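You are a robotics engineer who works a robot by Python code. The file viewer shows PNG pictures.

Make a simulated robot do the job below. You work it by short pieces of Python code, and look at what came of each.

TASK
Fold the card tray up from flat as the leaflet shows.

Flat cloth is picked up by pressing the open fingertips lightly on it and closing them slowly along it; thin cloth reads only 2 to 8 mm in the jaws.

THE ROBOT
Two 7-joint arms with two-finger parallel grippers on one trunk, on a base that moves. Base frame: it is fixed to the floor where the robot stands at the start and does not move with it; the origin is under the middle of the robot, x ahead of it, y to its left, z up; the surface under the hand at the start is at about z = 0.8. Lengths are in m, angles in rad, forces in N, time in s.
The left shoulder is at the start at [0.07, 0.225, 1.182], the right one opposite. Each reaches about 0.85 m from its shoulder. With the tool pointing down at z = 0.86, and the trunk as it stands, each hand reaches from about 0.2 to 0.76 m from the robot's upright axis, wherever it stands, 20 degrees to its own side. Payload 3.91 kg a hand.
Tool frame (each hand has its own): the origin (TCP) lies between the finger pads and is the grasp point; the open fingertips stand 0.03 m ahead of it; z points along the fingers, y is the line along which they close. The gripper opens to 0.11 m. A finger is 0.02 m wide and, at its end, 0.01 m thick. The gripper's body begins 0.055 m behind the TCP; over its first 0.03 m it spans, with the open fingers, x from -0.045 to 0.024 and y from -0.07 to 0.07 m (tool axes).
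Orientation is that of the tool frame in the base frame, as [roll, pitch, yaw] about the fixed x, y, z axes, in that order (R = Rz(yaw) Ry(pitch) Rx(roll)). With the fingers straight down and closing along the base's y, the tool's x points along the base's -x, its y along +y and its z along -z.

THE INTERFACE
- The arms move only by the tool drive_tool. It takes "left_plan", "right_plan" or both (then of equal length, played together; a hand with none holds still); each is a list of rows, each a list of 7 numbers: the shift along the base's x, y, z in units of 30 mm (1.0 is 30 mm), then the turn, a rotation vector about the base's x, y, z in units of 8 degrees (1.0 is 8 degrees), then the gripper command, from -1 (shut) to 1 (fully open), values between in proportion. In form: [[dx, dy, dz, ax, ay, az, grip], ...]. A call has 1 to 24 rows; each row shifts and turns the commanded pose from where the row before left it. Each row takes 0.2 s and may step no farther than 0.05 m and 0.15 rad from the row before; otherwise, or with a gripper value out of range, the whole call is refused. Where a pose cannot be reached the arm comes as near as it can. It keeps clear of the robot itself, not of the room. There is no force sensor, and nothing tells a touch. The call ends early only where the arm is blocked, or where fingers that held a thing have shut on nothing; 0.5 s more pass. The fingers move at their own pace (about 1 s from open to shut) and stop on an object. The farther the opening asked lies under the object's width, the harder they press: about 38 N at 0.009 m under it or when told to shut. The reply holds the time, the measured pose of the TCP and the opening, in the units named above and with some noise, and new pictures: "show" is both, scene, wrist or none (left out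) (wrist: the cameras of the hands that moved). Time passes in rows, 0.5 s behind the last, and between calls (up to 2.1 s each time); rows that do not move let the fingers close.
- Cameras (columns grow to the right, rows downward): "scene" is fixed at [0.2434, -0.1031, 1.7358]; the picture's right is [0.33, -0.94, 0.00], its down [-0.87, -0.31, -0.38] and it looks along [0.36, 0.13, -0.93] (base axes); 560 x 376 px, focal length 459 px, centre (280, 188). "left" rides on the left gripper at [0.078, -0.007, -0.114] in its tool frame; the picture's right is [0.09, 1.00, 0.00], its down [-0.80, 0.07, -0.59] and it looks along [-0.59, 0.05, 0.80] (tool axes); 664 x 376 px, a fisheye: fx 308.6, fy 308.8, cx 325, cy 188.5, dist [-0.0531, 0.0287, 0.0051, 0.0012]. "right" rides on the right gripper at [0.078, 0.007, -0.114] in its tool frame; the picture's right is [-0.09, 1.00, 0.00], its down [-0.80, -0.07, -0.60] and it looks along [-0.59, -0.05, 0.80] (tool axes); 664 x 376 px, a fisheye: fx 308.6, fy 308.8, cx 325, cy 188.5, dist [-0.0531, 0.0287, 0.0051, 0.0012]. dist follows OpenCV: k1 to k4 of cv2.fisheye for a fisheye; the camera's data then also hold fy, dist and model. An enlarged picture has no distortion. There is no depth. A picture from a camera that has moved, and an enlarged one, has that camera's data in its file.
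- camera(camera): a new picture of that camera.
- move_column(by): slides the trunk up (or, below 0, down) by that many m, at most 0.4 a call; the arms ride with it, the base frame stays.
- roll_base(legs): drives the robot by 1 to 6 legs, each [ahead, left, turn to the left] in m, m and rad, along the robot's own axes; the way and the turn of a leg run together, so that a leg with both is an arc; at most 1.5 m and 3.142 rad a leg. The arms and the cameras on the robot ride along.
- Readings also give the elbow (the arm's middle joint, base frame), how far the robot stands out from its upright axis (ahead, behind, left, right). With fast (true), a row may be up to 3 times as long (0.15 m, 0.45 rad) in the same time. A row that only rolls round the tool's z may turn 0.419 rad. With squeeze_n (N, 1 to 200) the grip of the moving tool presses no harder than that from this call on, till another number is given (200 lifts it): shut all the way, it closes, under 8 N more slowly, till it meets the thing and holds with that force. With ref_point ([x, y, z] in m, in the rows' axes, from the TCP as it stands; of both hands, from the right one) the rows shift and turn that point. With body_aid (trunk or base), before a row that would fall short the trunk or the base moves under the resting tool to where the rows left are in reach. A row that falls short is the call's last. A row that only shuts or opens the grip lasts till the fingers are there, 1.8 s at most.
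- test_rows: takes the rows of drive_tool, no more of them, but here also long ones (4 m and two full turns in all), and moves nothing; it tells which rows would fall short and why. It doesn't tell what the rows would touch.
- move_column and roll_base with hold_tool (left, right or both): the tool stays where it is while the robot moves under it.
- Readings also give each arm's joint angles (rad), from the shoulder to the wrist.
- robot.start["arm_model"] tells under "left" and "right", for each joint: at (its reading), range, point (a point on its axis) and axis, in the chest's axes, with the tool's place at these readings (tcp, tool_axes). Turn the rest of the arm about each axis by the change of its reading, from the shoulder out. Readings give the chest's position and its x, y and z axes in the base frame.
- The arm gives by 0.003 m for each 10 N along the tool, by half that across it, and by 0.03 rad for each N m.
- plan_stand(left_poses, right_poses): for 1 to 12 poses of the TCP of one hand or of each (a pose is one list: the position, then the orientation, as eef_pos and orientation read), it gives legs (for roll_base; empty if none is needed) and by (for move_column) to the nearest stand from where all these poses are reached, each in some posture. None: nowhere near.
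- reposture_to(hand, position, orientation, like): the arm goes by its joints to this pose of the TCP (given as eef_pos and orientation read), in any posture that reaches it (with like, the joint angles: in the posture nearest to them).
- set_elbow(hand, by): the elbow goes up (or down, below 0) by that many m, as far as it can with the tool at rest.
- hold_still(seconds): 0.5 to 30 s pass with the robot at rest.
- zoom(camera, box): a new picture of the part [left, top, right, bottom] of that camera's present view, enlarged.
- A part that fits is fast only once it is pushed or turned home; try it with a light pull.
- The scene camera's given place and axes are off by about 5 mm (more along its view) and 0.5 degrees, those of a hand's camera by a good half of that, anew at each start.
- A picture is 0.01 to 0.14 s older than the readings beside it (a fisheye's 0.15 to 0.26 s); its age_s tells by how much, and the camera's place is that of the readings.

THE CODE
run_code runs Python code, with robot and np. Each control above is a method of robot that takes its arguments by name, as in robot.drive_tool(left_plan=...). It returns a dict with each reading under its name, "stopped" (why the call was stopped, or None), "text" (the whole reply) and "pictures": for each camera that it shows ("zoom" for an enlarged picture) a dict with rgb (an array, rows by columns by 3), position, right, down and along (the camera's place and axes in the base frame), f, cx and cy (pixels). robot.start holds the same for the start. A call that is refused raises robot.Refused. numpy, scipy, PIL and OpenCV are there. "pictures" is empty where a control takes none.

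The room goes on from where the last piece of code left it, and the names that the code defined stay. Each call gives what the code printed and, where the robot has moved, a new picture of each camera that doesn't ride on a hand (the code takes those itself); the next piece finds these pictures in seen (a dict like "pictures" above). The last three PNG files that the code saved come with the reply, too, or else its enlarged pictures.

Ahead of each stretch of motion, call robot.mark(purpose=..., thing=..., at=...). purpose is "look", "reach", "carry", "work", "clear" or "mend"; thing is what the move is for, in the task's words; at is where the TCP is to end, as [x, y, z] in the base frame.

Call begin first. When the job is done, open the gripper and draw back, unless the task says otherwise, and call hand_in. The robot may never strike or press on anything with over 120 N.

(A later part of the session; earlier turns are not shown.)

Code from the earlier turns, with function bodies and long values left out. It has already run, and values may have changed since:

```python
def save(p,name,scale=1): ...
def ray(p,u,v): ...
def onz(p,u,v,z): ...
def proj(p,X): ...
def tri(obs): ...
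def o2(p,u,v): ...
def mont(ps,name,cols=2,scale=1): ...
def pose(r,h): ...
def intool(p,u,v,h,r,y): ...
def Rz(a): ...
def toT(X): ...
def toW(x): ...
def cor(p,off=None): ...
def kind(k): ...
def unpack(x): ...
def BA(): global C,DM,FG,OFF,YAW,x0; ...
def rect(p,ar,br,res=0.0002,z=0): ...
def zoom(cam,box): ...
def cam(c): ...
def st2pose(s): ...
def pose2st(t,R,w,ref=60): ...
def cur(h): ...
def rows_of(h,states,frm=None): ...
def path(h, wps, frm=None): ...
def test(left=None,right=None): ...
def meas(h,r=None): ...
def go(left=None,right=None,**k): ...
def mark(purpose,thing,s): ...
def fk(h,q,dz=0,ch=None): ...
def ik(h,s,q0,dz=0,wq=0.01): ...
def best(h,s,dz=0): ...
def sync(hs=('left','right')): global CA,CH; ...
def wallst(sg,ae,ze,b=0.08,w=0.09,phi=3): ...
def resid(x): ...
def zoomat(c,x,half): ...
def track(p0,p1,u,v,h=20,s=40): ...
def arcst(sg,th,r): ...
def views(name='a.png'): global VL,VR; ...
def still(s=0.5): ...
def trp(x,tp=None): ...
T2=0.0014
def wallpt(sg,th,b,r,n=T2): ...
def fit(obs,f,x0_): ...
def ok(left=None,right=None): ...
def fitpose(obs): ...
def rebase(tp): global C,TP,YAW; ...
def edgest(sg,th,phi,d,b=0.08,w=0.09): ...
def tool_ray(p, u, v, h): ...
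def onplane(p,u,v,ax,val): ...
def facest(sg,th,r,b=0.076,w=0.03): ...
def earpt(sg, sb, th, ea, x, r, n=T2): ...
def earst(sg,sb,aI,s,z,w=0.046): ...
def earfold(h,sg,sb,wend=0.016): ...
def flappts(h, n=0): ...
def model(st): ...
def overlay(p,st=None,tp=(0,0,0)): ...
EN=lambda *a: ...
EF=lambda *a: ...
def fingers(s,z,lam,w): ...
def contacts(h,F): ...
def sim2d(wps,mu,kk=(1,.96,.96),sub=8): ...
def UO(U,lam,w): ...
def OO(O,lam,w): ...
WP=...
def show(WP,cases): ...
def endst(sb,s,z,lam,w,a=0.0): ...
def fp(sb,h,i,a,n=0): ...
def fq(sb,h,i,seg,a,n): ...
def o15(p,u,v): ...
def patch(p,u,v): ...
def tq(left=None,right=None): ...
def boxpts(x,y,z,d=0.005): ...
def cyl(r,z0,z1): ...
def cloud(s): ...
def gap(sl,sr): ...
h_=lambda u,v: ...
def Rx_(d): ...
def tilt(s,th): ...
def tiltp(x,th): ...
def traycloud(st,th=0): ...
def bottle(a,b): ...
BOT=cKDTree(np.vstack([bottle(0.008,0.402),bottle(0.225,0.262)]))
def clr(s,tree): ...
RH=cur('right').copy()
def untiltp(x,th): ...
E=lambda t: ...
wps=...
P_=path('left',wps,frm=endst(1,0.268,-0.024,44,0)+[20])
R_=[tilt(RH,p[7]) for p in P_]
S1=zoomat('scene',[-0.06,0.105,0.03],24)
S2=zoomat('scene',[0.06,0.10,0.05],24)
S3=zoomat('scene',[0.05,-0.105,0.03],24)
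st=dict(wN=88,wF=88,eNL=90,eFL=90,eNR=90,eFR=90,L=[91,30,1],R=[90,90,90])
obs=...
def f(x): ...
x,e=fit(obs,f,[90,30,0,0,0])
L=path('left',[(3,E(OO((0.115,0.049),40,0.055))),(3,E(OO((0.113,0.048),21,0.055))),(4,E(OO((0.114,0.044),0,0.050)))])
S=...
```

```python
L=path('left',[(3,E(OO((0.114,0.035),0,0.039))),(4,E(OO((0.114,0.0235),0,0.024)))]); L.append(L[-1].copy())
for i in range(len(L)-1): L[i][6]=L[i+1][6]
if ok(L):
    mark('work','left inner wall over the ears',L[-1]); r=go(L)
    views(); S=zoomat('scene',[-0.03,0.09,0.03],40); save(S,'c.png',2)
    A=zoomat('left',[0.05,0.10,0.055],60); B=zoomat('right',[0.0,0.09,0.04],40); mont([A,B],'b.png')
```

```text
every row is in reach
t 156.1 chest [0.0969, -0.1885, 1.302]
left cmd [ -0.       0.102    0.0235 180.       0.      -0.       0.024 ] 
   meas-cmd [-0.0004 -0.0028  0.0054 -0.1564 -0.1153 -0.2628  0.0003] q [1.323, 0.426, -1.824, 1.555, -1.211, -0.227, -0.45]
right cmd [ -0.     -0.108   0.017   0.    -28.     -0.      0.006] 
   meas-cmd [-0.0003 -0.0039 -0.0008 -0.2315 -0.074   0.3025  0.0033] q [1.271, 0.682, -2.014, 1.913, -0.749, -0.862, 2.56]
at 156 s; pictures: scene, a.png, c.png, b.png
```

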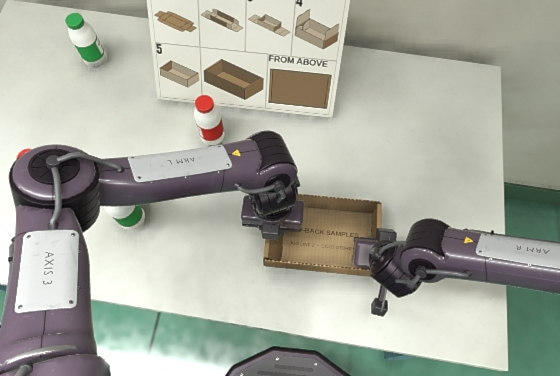

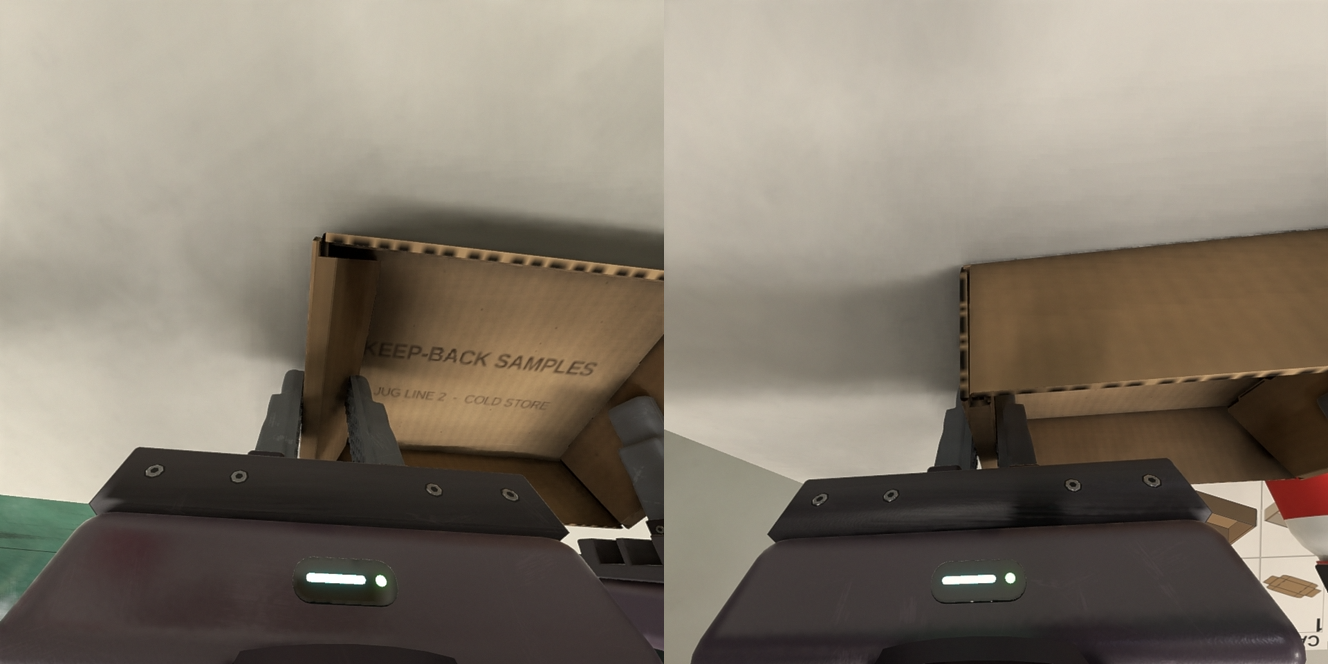

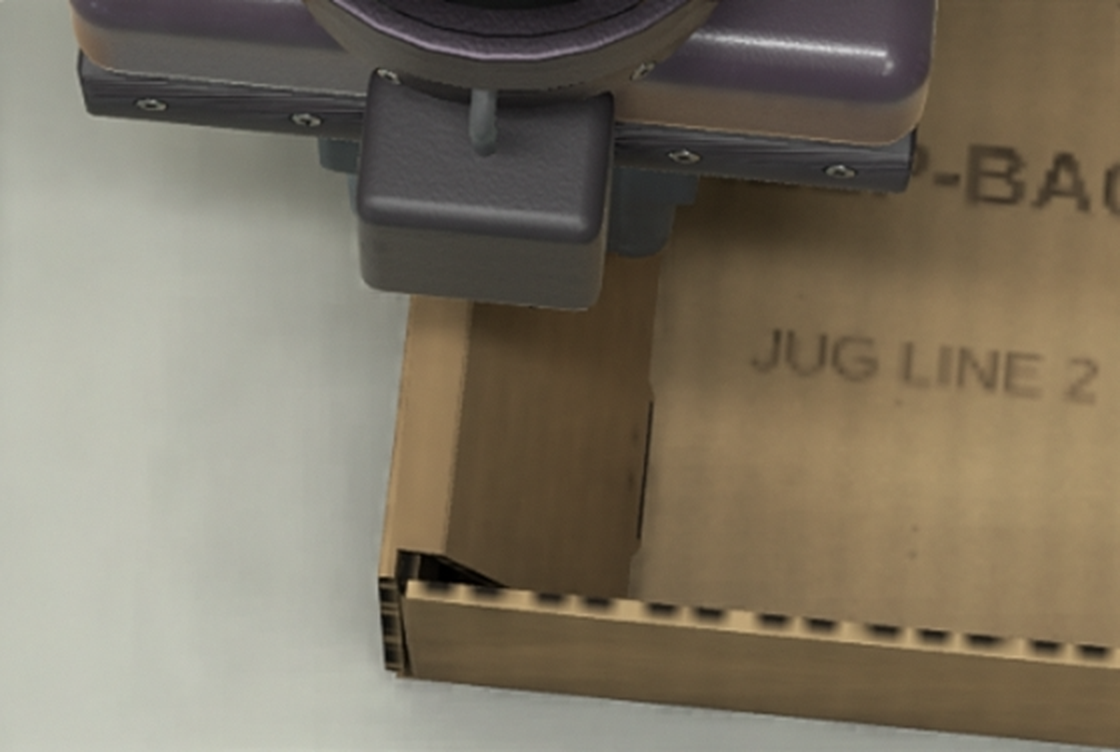

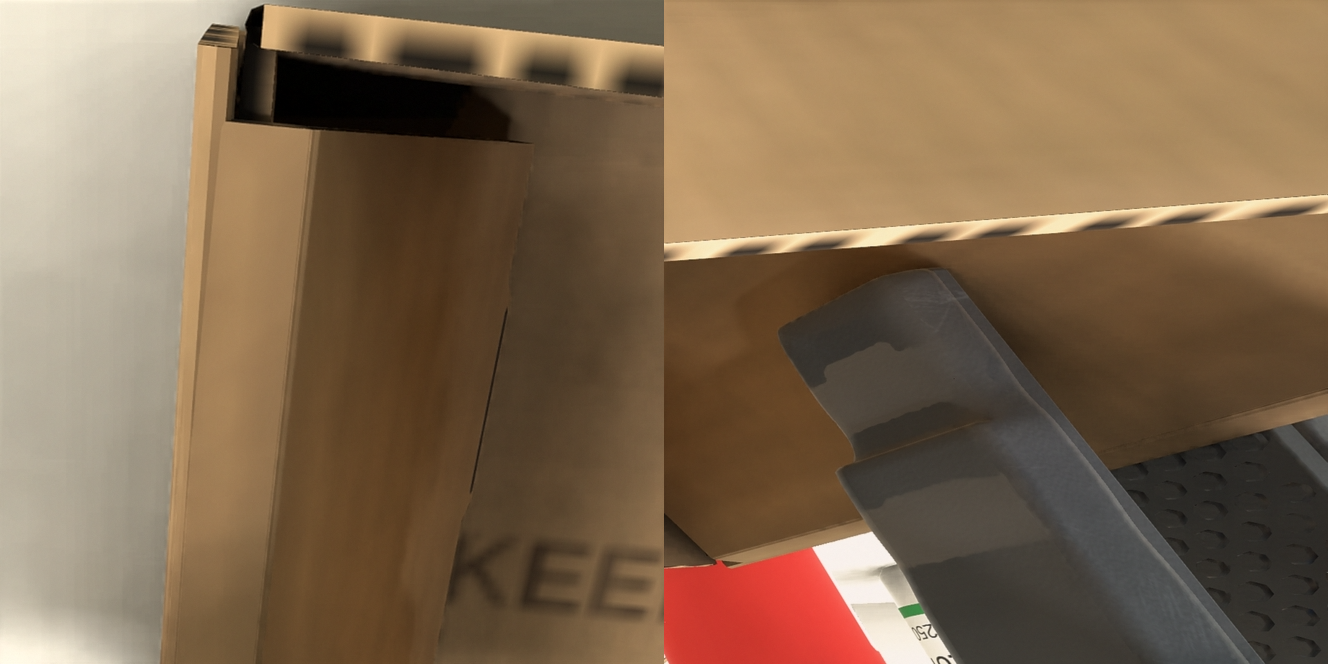

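```python
L=path('left',[(3,E(OO((0.1145,0.0205),0,0.014))),(2,E((0.1095,0.018,0,0.0095)))]); L.append(L[-1].copy())
for i,w in enumerate([0.021,0.017,0.013,0.0095,0.0095,0.0095]): L[i][6]=w
if ok(L):
    mark('work','left inner wall: tabs into slots',L[-1]); r=go(L)
    views(); S=zoomat('scene',[-0.04,0.10,0.03],28); save(S,'c.png',2)
    A=zoomat('left',[0.05,0.10,0.055],50); B=zoomat('right',[0.0,0.11,0.06],60); mont([A,B],'b.png')
```

```text
every row is in reach
t 157.4 chest [0.0941, -0.19, 1.3022]
left cmd [ -0.       0.1095   0.018  180.       0.      -0.       0.0095] 
   meas-cmd [ 0.0002 -0.0077  0.0094 -0.0406  0.1726  1.0079  0.0082] q [1.318, 0.452, -1.82, 1.56, -1.192, -0.216, -0.473]
right cmd [ -0.     -0.108   0.017   0.    -28.     -0.      0.006] 
   meas-cmd [-0.0005 -0.0035 -0.0008 -0.2458  0.04    0.1511  0.0033] q [1.271, 0.681, -2.014, 1.909, -0.744, -0.859, 2.559]
at 157 s; pictures: scene, a.png, c.png, b.png
```

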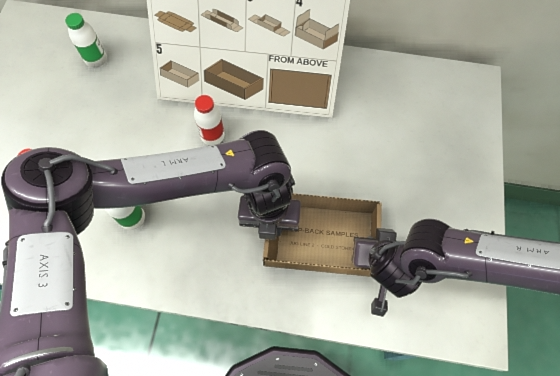

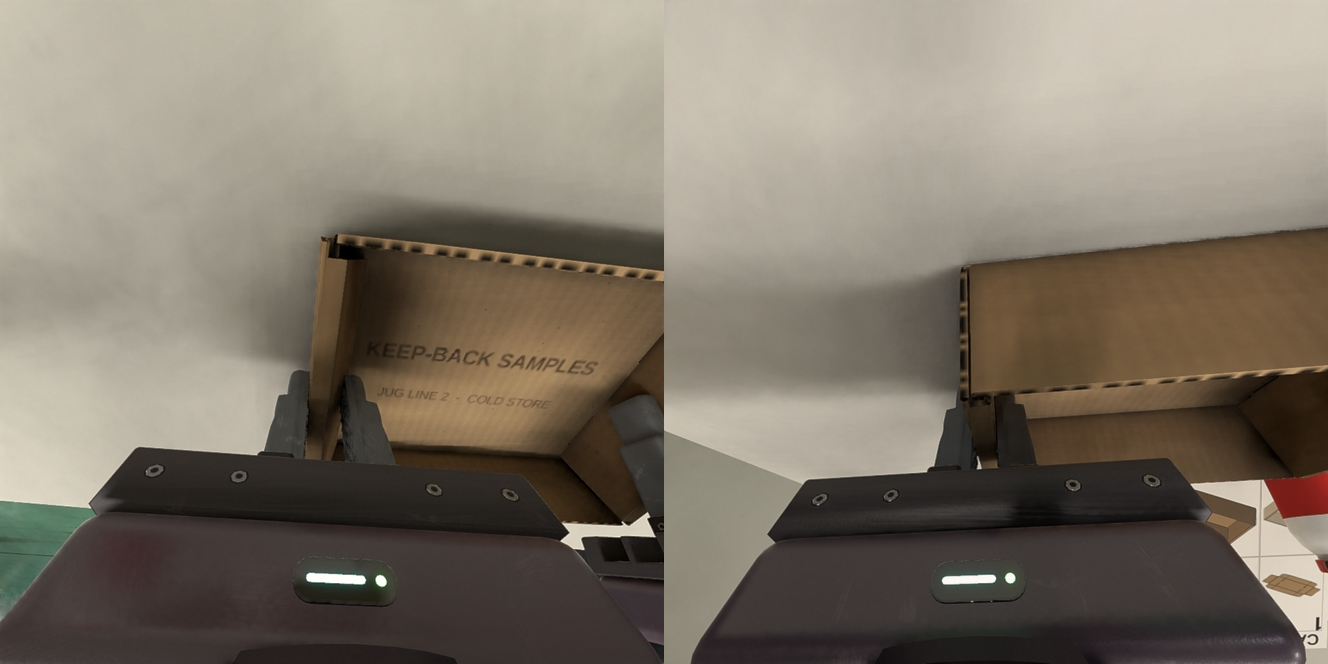

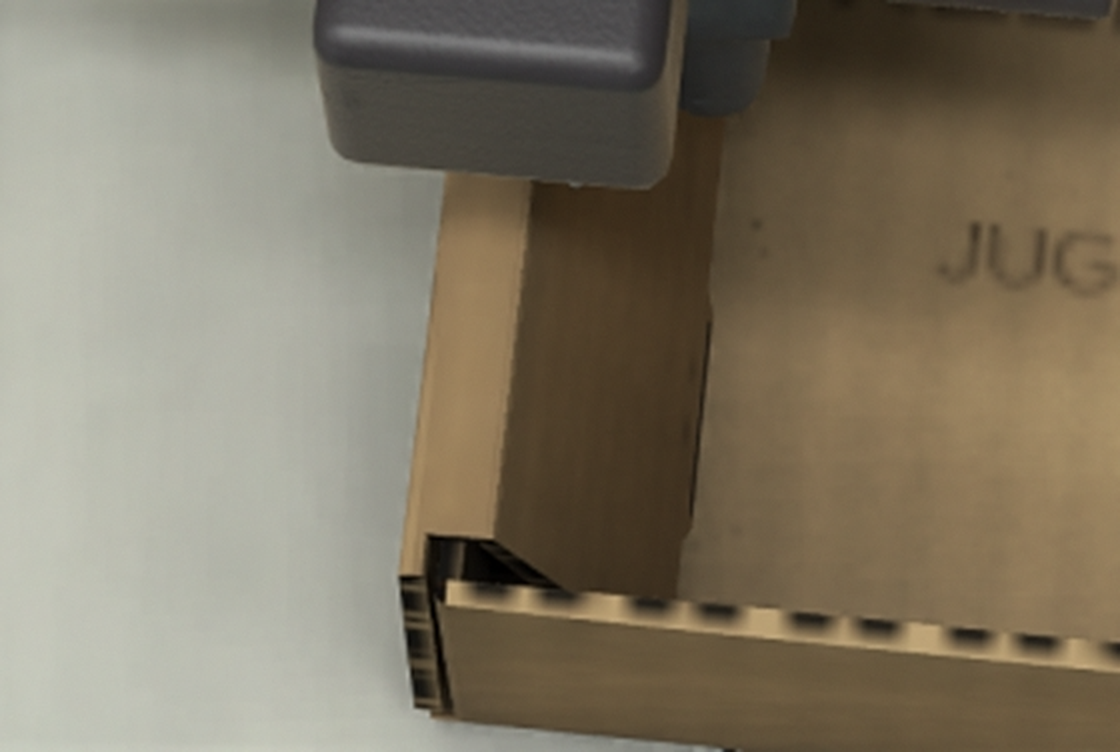

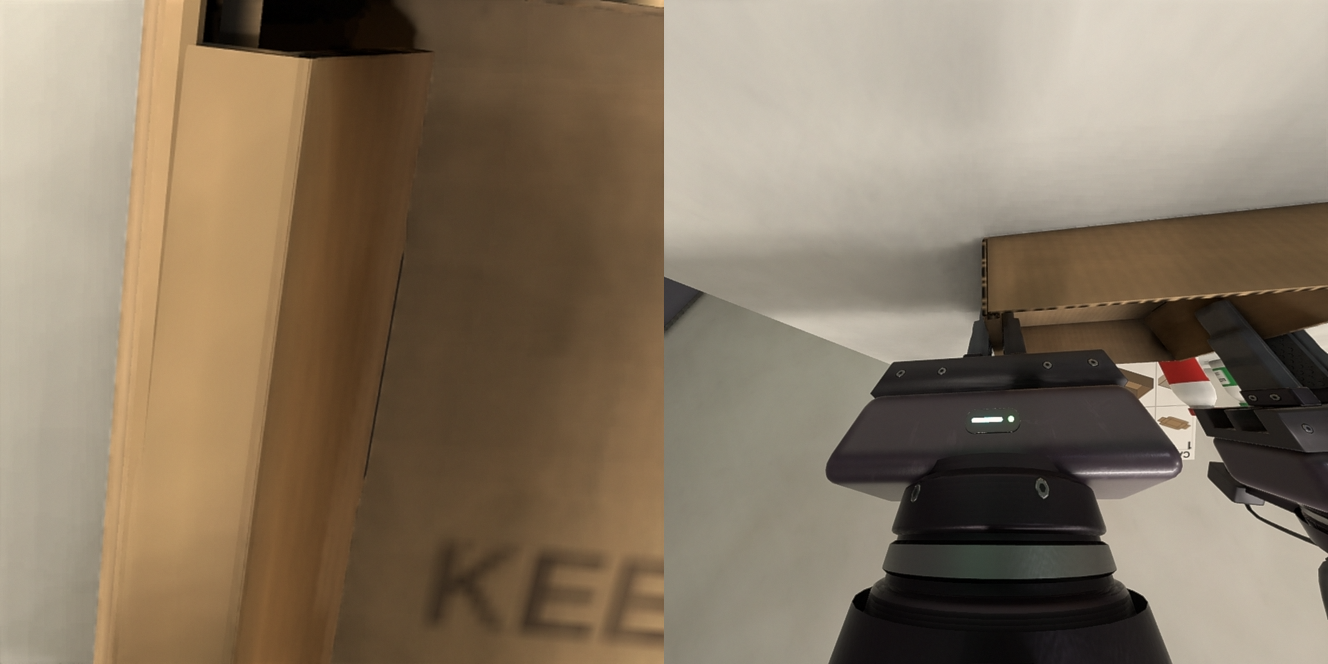

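```python
obs=[(A,186,45),(A,312,59),(A,432,52),(A,404,253),(A,367,470),(S,*h_(400,576)),(S,*h_(427,534)),(S,*h_(494,538)),(S,*h_(711,320)),(S,*h_(692,518)),(S,*h_(416,708))]
def f(x):
    h1,h2,h3,da,db,yw=x; h=[h1,h2,h3]
    X=[fq(1,h,1,1,.066,-T2),fq(1,h,2,2,.066,-T2),fq(1,h,3,2,.063,-T2),fq(1,h,4,2,.0487,-T2),fq(1,h,4,2,.0245,-T2),fq(1,h,1,0,-.07,-T2),fq(1,h,1,1,-.066,-T2),fq(1,h,2,2,-.066,-T2),fq(1,h,4,2,-.0245,-T2),fq(1,h,4,2,-.0487,-T2),fq(1,h,0,0,-.07,-T2)]
    return trp(X,[da,db,yw])
x,e=fit(obs,f,[90,85,80,0,0,0]); print(x,e); print(f(x))
B=zoomat('left',[0.068,0.108,0.06],25); save(B,'b.png')
```

```text
[ 90.1858 108.5582  55.2944   0.002   -0.0019   0.0314] [  2.1   7.8  -2.2   1.9   0.3   3.3   2.6 -23.6  -3.5  16.   -0.2  -8.9  -2.1  -8.9   1.4  -3.5   1.6  -9.1  -0.    4.6   0.   -0.1]
[[ 0.0679  0.1106  0.0635]
 [ 0.0679  0.1035  0.0605]
 [ 0.0649  0.0869  0.0026]
 [ 0.0506  0.0861 -0.0001]
 [ 0.0264  0.0861 -0.0001]
 [-0.0681  0.1124  0.0622]
 [-0.0641  0.1106  0.0635]
 [-0.0641  0.1034  0.0605]
 [-0.0226  0.0861 -0.0001]
 [-0.0468  0.0861 -0.0001]
 [-0.0681  0.1126 -0.0014]]
at 157 s; pictures: b.png
```

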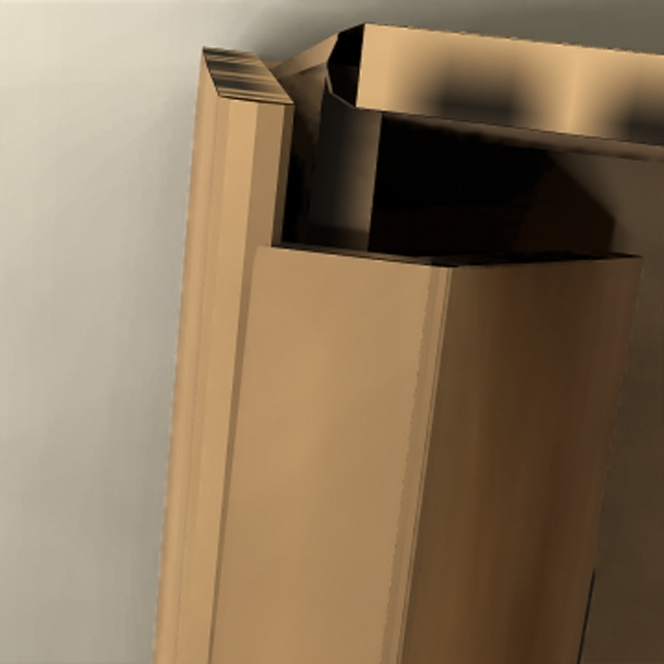

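```python
L=path('left',[(3,E((0.108,0.0295,0,0.0125)))]); L.append(L[-1].copy())
for l in L: l[6]=0.0125
if ok(L):
    mark('work','left inner wall: tabs into slots',L[-1]); r=go(L)
    views(); S=zoomat('scene',[-0.04,0.10,0.03],28); save(S,'c.png',2)
    A=zoomat('left',[0.055,0.10,0.055],50); B=zoomat('left',[0.068,0.108,0.06],25); mont([A,B],'b.png')
```

```text
every row is in reach
t 158.8 chest [0.0972, -0.1884, 1.3003]
left cmd [  0.       0.108    0.0295 180.       0.      -0.       0.0125] 
   meas-cmd [-0.0013 -0.0031  0.0012  0.0159  0.1718  0.4351  0.0045] q [1.326, 0.457, -1.817, 1.58, -1.21, -0.218, -0.457]
right cmd [ -0.     -0.108   0.017   0.    -28.     -0.      0.006] 
   meas-cmd [ 0.0008 -0.0012 -0.0006 -0.1431 -0.0186 -0.2772  0.0033] q [1.272, 0.684, -2.016, 1.916, -0.735, -0.859, 2.553]
at 159 s; pictures: scene, a.png, c.png, b.png
```

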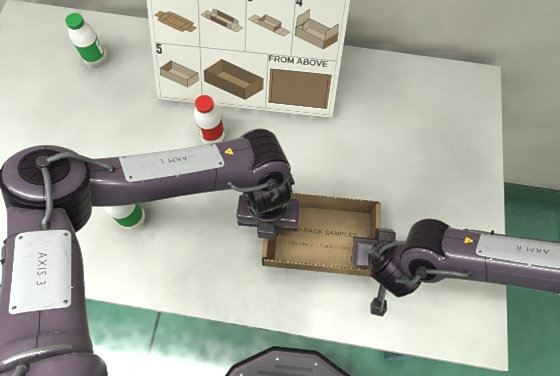

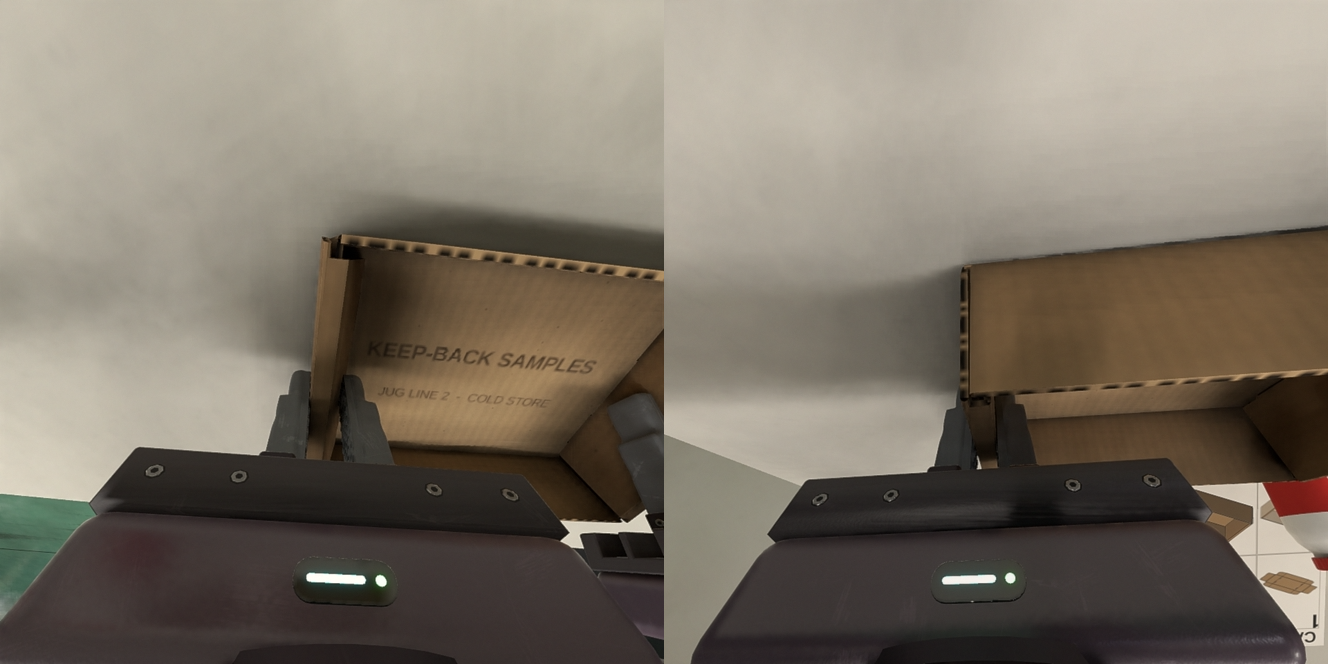

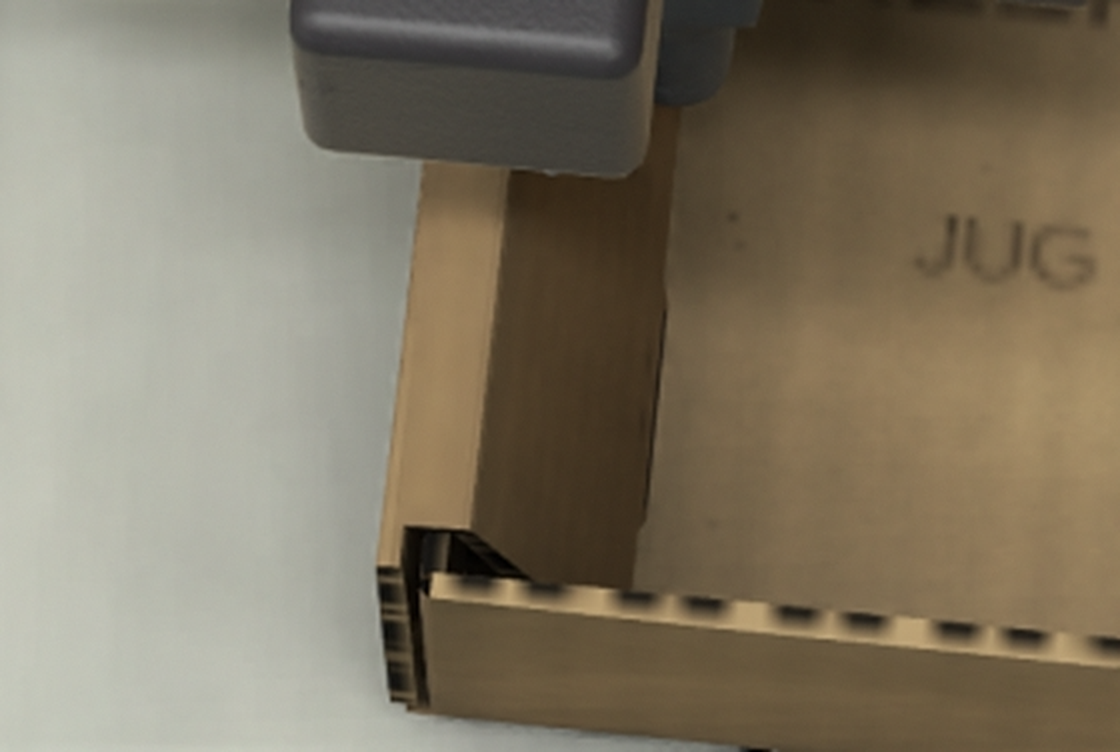

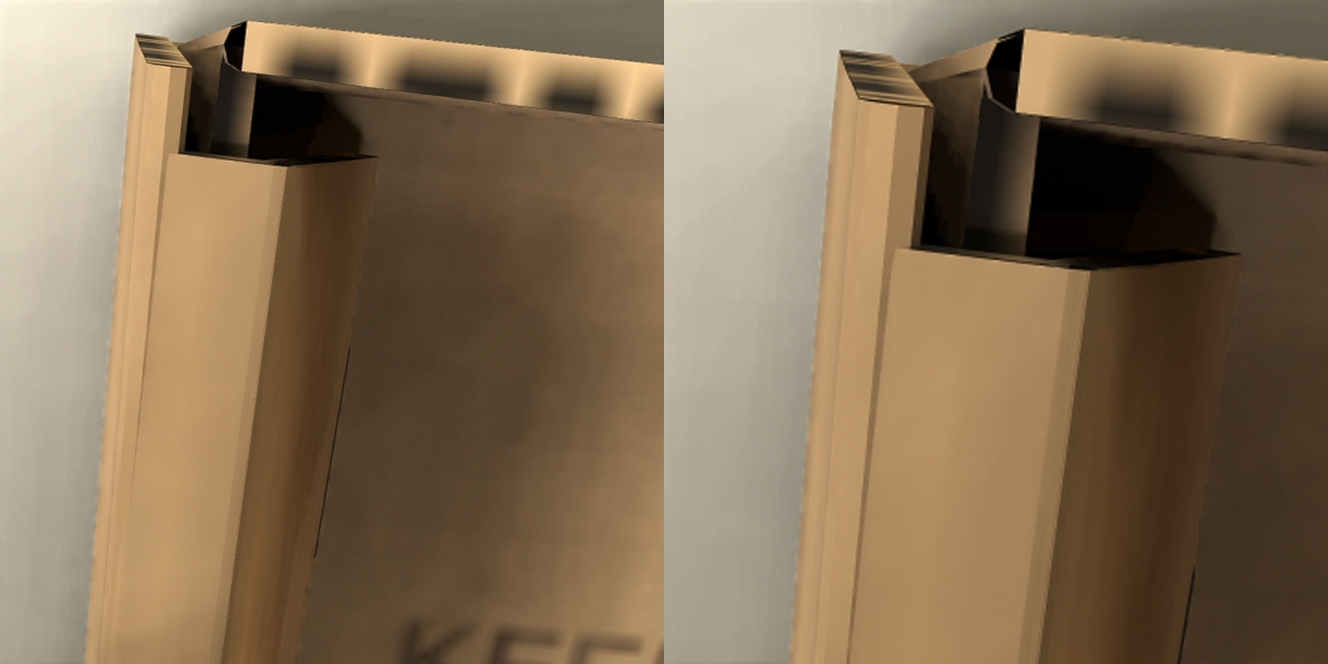

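```python
L=path('left',[(2,E(OO((0.1145,0.026),0,0.024))),(4,E(OO((0.1145,0.006),0,0.031)))]); L.append(L[-1].copy())
for i in range(len(L)-1): L[i][6]=L[i+1][6]
print(np.round(L,4))
if ok(L):
    mark('work','left inner wall: tabs into slots',L[-1]); r=go(L)
    views(); S=zoomat('scene',[-0.04,0.10,0.03],28); save(S,'c.png',2)
    A=zoomat('left',[0.055,0.10,0.055],50); B=zoomat('left',[0.068,0.108,0.06],25); mont([A,B],'b.png')
```

```text
[[  0.       0.1056   0.0284 180.       0.       0.       0.024 ]
 [  0.       0.1025   0.026  180.       0.       0.       0.0267]
 [  0.       0.1012   0.0215 180.       0.       0.       0.0289]
 [  0.       0.1      0.0148 180.       0.       0.       0.0304]
 [  0.       0.0993   0.0087 180.       0.       0.       0.031 ]
 [  0.       0.099    0.006  180.       0.       0.       0.031 ]
 [  0.       0.099    0.006  180.       0.       0.       0.031 ]]
every row is in reach
t 160.3 chest [0.0969, -0.1885, 1.3003]
left cmd [ -0.      0.099   0.006 180.      0.     -0.      0.031] 
   meas-cmd [-0.0011 -0.0011  0.0024 -0.1007  0.4578 -0.3212 -0.0002] q [1.288, 0.401, -1.838, 1.503, -1.182, -0.236, -0.475]
right cmd [ -0.     -0.108   0.017   0.    -28.     -0.      0.006] 
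   meas-cmd [ 0.0004 -0.0021 -0.0018 -0.0856 -0.0751 -0.0945  0.0033] q [1.271, 0.684, -2.018, 1.916, -0.737, -0.86, 2.555]
at 160 s; pictures: scene, a.png, c.png, b.png
```

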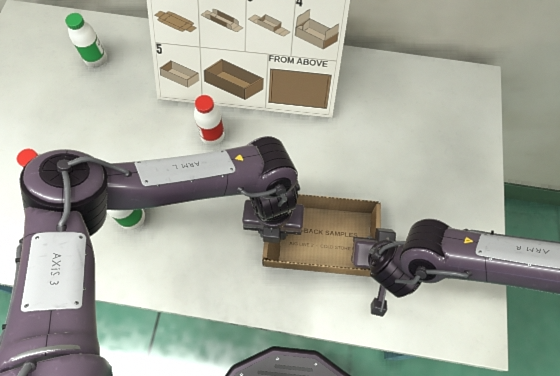

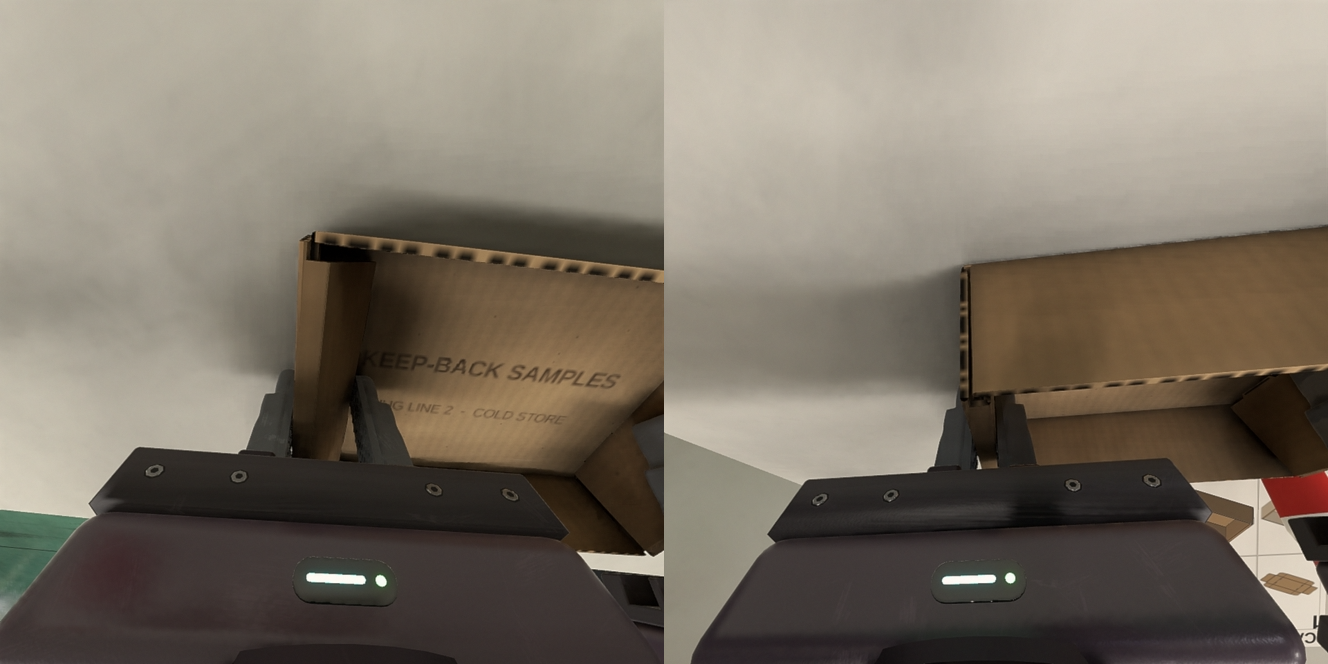

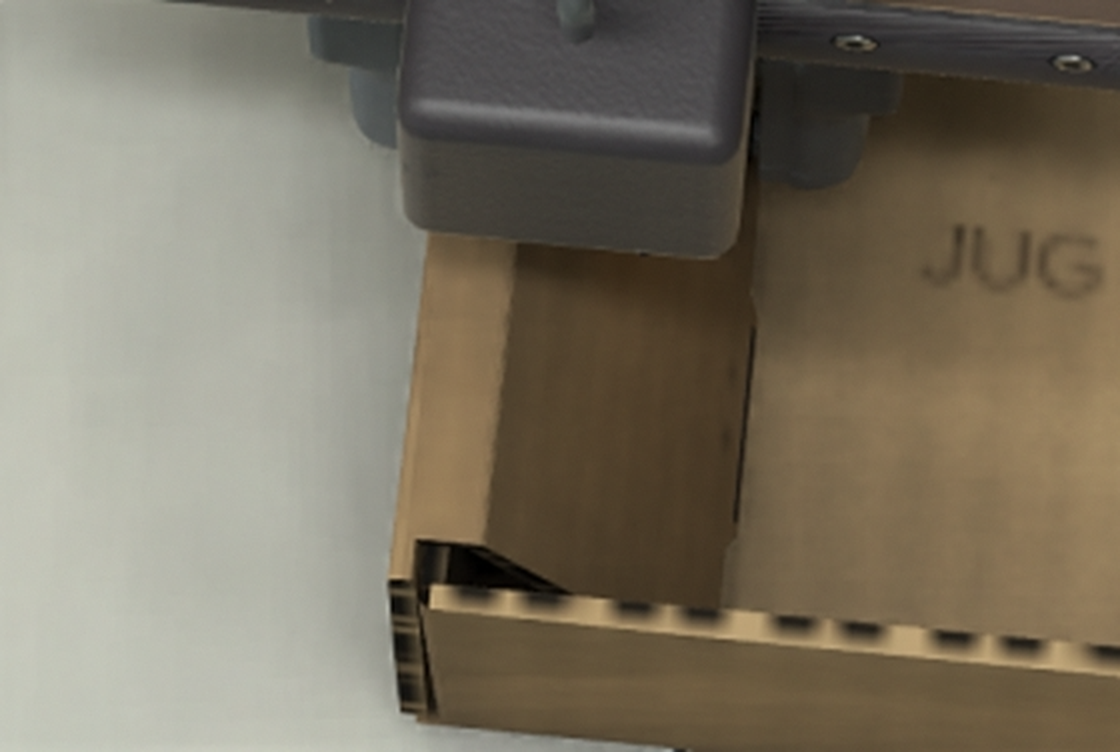

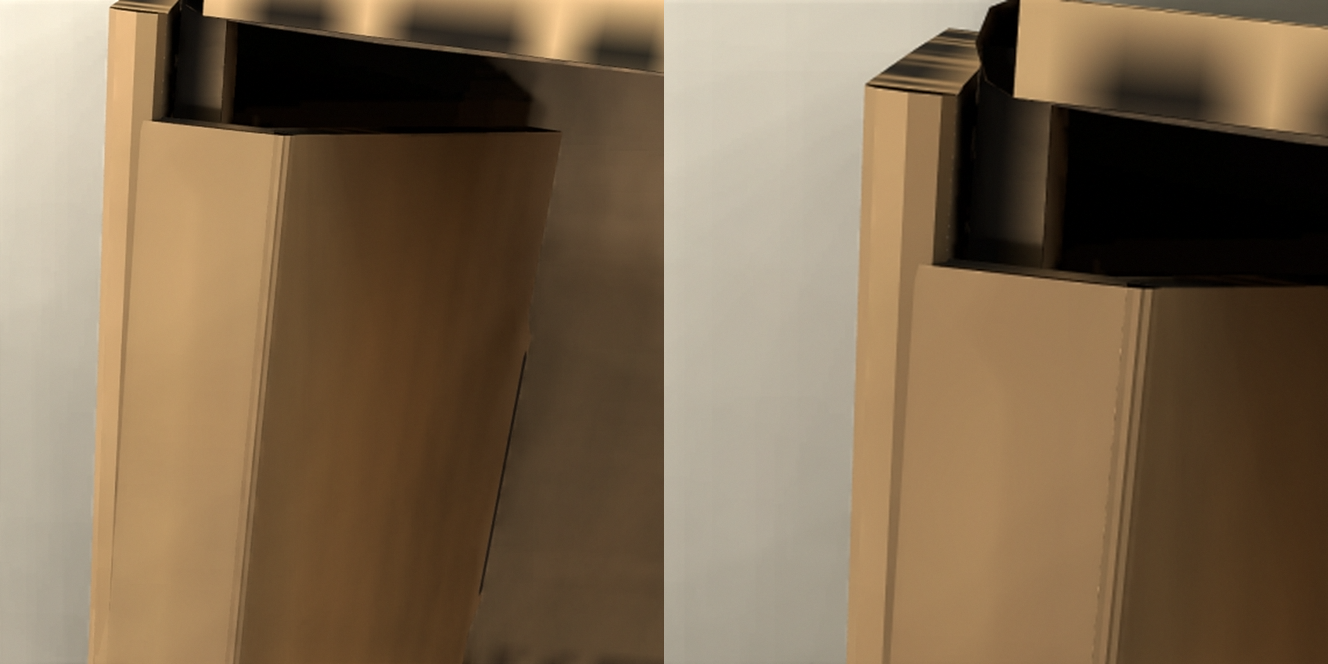

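```python
L=path('left',[(5,E((0.1095,0.008,0,0.009)))]); L+= [L[-1].copy()]
for i in range(len(L)-1): L[i][6]=L[i+1][6]
print(np.round(L,4))
if ok(L):
    mark('work','left inner wall: tabs into slots',L[-1]); r=go(L)
    views(); S=zoomat('scene',[-0.04,0.10,0.03],28); save(S,'c.png',2)
    A=zoomat('left',[0.055,0.10,0.055],50); B=zoomat('left',[0.068,0.108,0.06],25); mont([A,B],'b.png')
```

```text
[[ -0.       0.1001   0.0062 180.       0.       0.       0.0233]
 [ -0.       0.1027   0.0067 180.       0.       0.       0.0167]
 [ -0.       0.1058   0.0073 180.       0.       0.       0.0113]
 [ -0.       0.1084   0.0078 180.       0.       0.       0.009 ]
 [  0.       0.1095   0.008  180.       0.       0.       0.009 ]
 [  0.       0.1095   0.008  180.       0.       0.       0.009 ]]
every row is in reach
t 161.6 chest [0.0973, -0.1885, 1.3003]
left cmd [ -0.       0.1095   0.008  180.       0.      -0.       0.009 ] 
   meas-cmd [-0.0008 -0.0006  0.0008  0.0727  0.1717  0.1488  0.0014] q [1.29, 0.442, -1.838, 1.531, -1.169, -0.237, -0.49]
right cmd [ -0.     -0.108   0.017   0.    -28.     -0.      0.006] 
   meas-cmd [ 0.0005 -0.0021 -0.0019 -0.1142 -0.0749  0.0248  0.0033] q [1.271, 0.681, -2.014, 1.915, -0.744, -0.864, 2.559]
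at 162 s; pictures: scene, a.png, c.png, b.png
```

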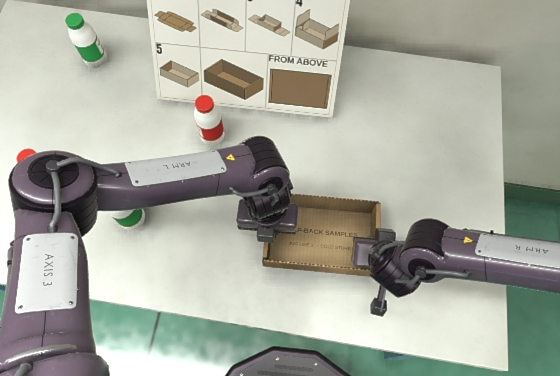

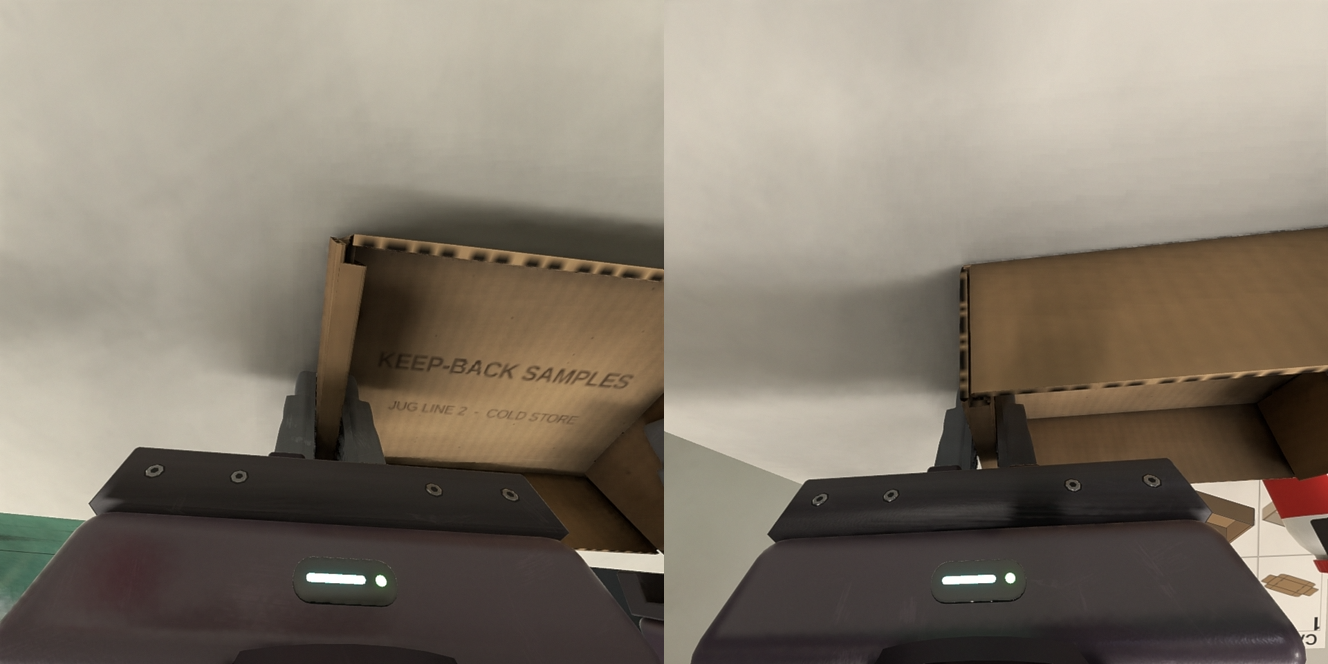

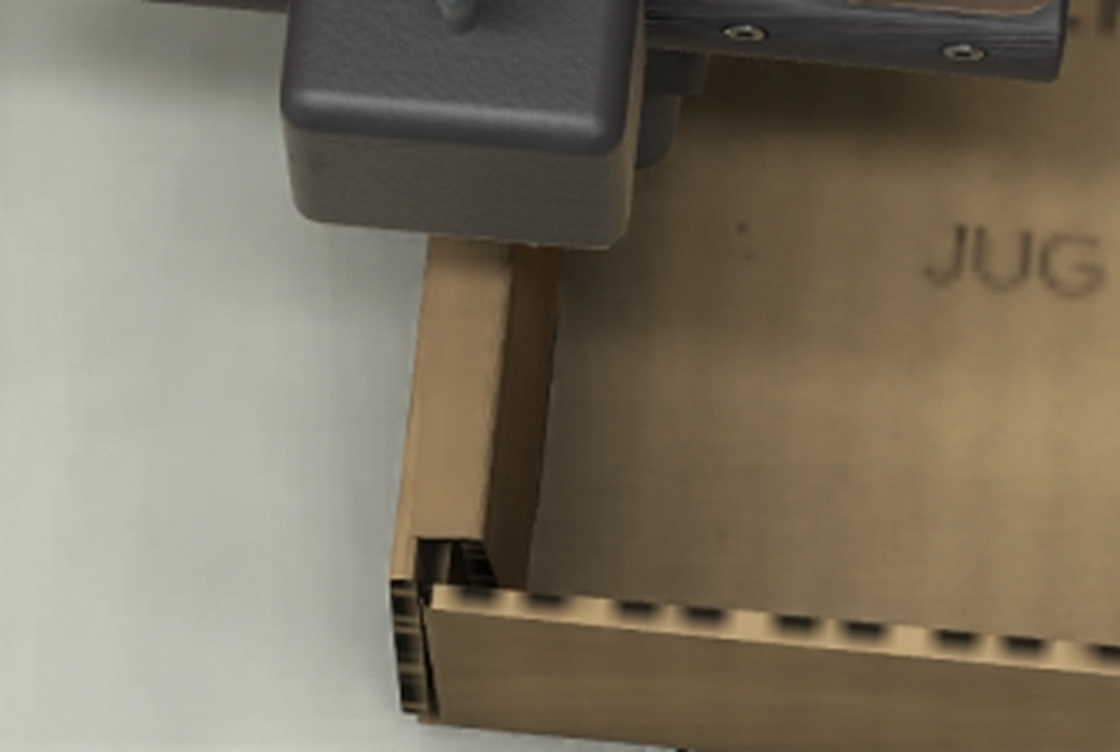

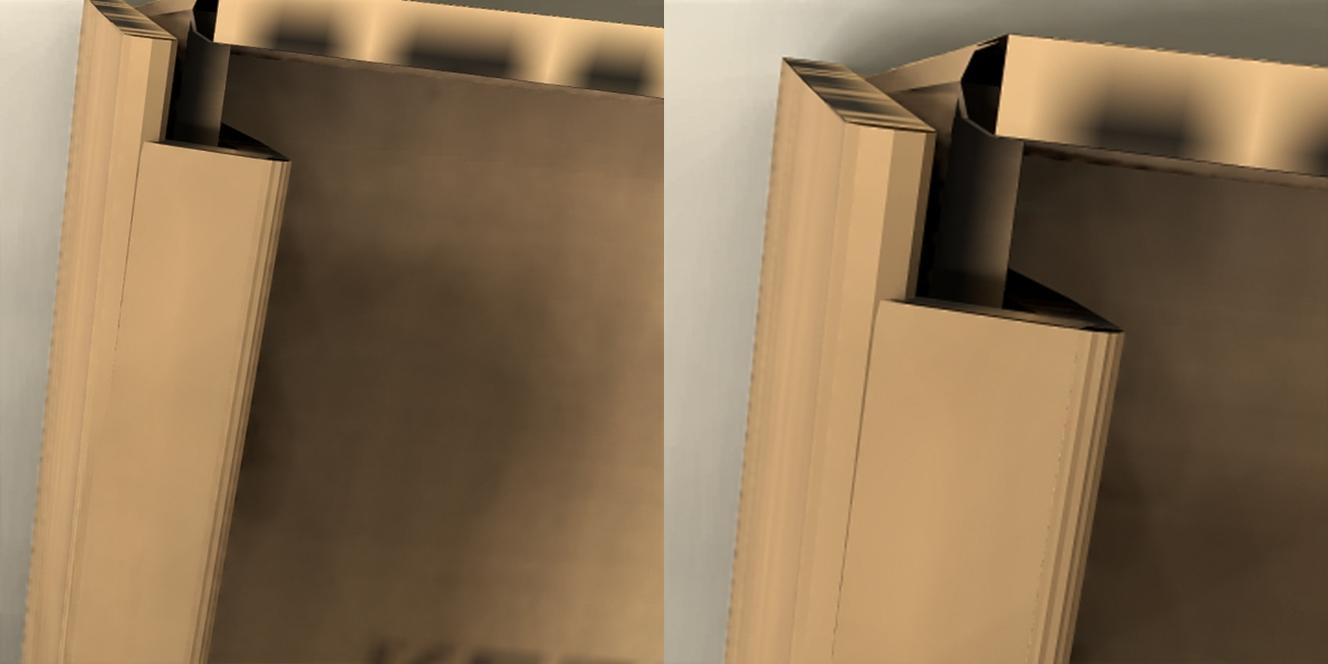

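```python
s=cur('left').copy(); s[6]=0.0055; s[2]=0.0075
mark('work','left inner wall: tabs into slots',s); r=go([s,s])
S=zoomat('scene',[-0.04,0.10,0.03],28); save(S,'c.png',2)
A=zoom('right',[470,120,590,240]); B=zoomat('left',[0.068,0.108,0.06],25); mont([A,B],'b.png')
```

```text
t 162.4 chest [0.0971, -0.1886, 1.3003]
left cmd [ -0.       0.1095   0.0075 180.       0.      -0.       0.0055] 
   meas-cmd [-0.0009 -0.0001  0.0011  0.0716  0.3442 -0.32    0.0033] q [1.29, 0.435, -1.84, 1.525, -1.176, -0.239, -0.485]
right cmd [ -0.     -0.108   0.017   0.    -28.     -0.      0.006] 
   meas-cmd [ 0.0005 -0.0026 -0.0019 -0.1885 -0.0747  0.1236  0.0033] q [1.271, 0.682, -2.016, 1.915, -0.744, -0.864, 2.559]
at 162 s; pictures: scene, c.png, b.png
```

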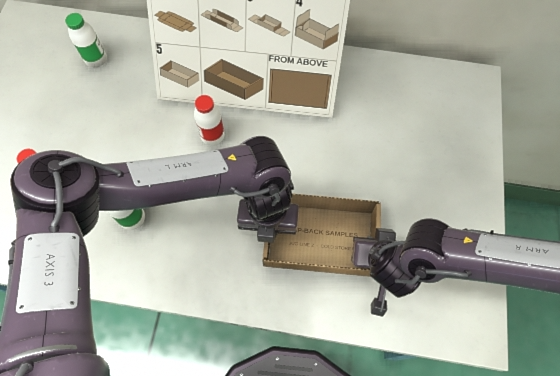

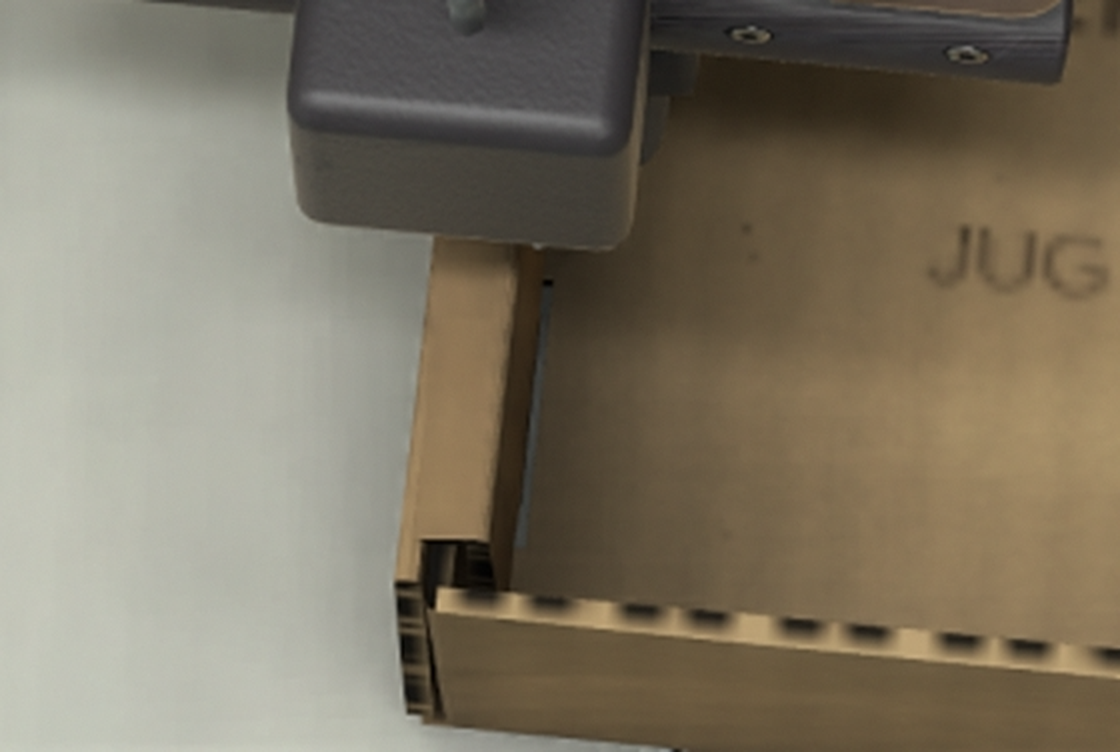

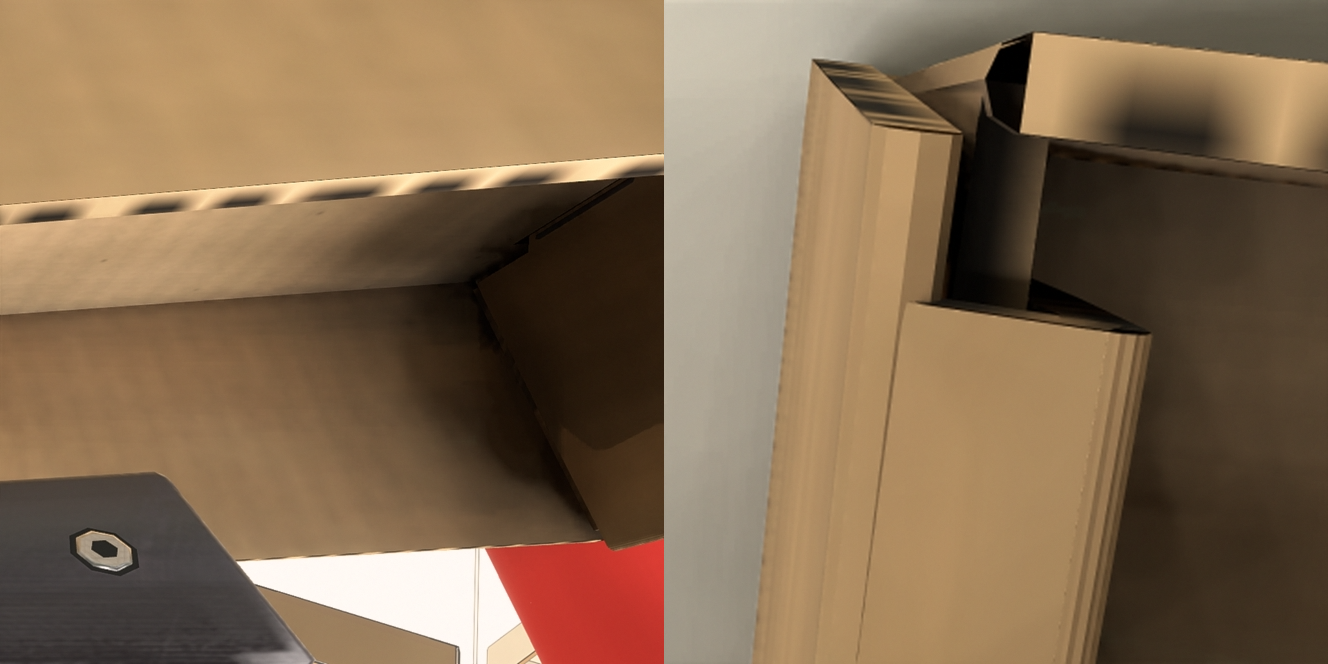

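```python
def avg(c,box,n=4):
    ps=[zoom(c,box) for _ in range(n)]; p=dict(ps[0]); p['rgb']=np.mean([q['rgb'] for q in ps],0); return p
def bright(p,g=3.0):
    q=dict(p); q['rgb']=np.clip(255*(p['rgb']/255.*g)**0.8,0,255).astype(np.uint8); return q
A=bright(avg('right',[548,122,612,186])); save(A,'b.png',1.5)
B=bright(avg('scene',[250,232,286,262]),1.6); save(B,'c.png',1.5)
```

```text
at 162 s; pictures: b.png, c.png
```

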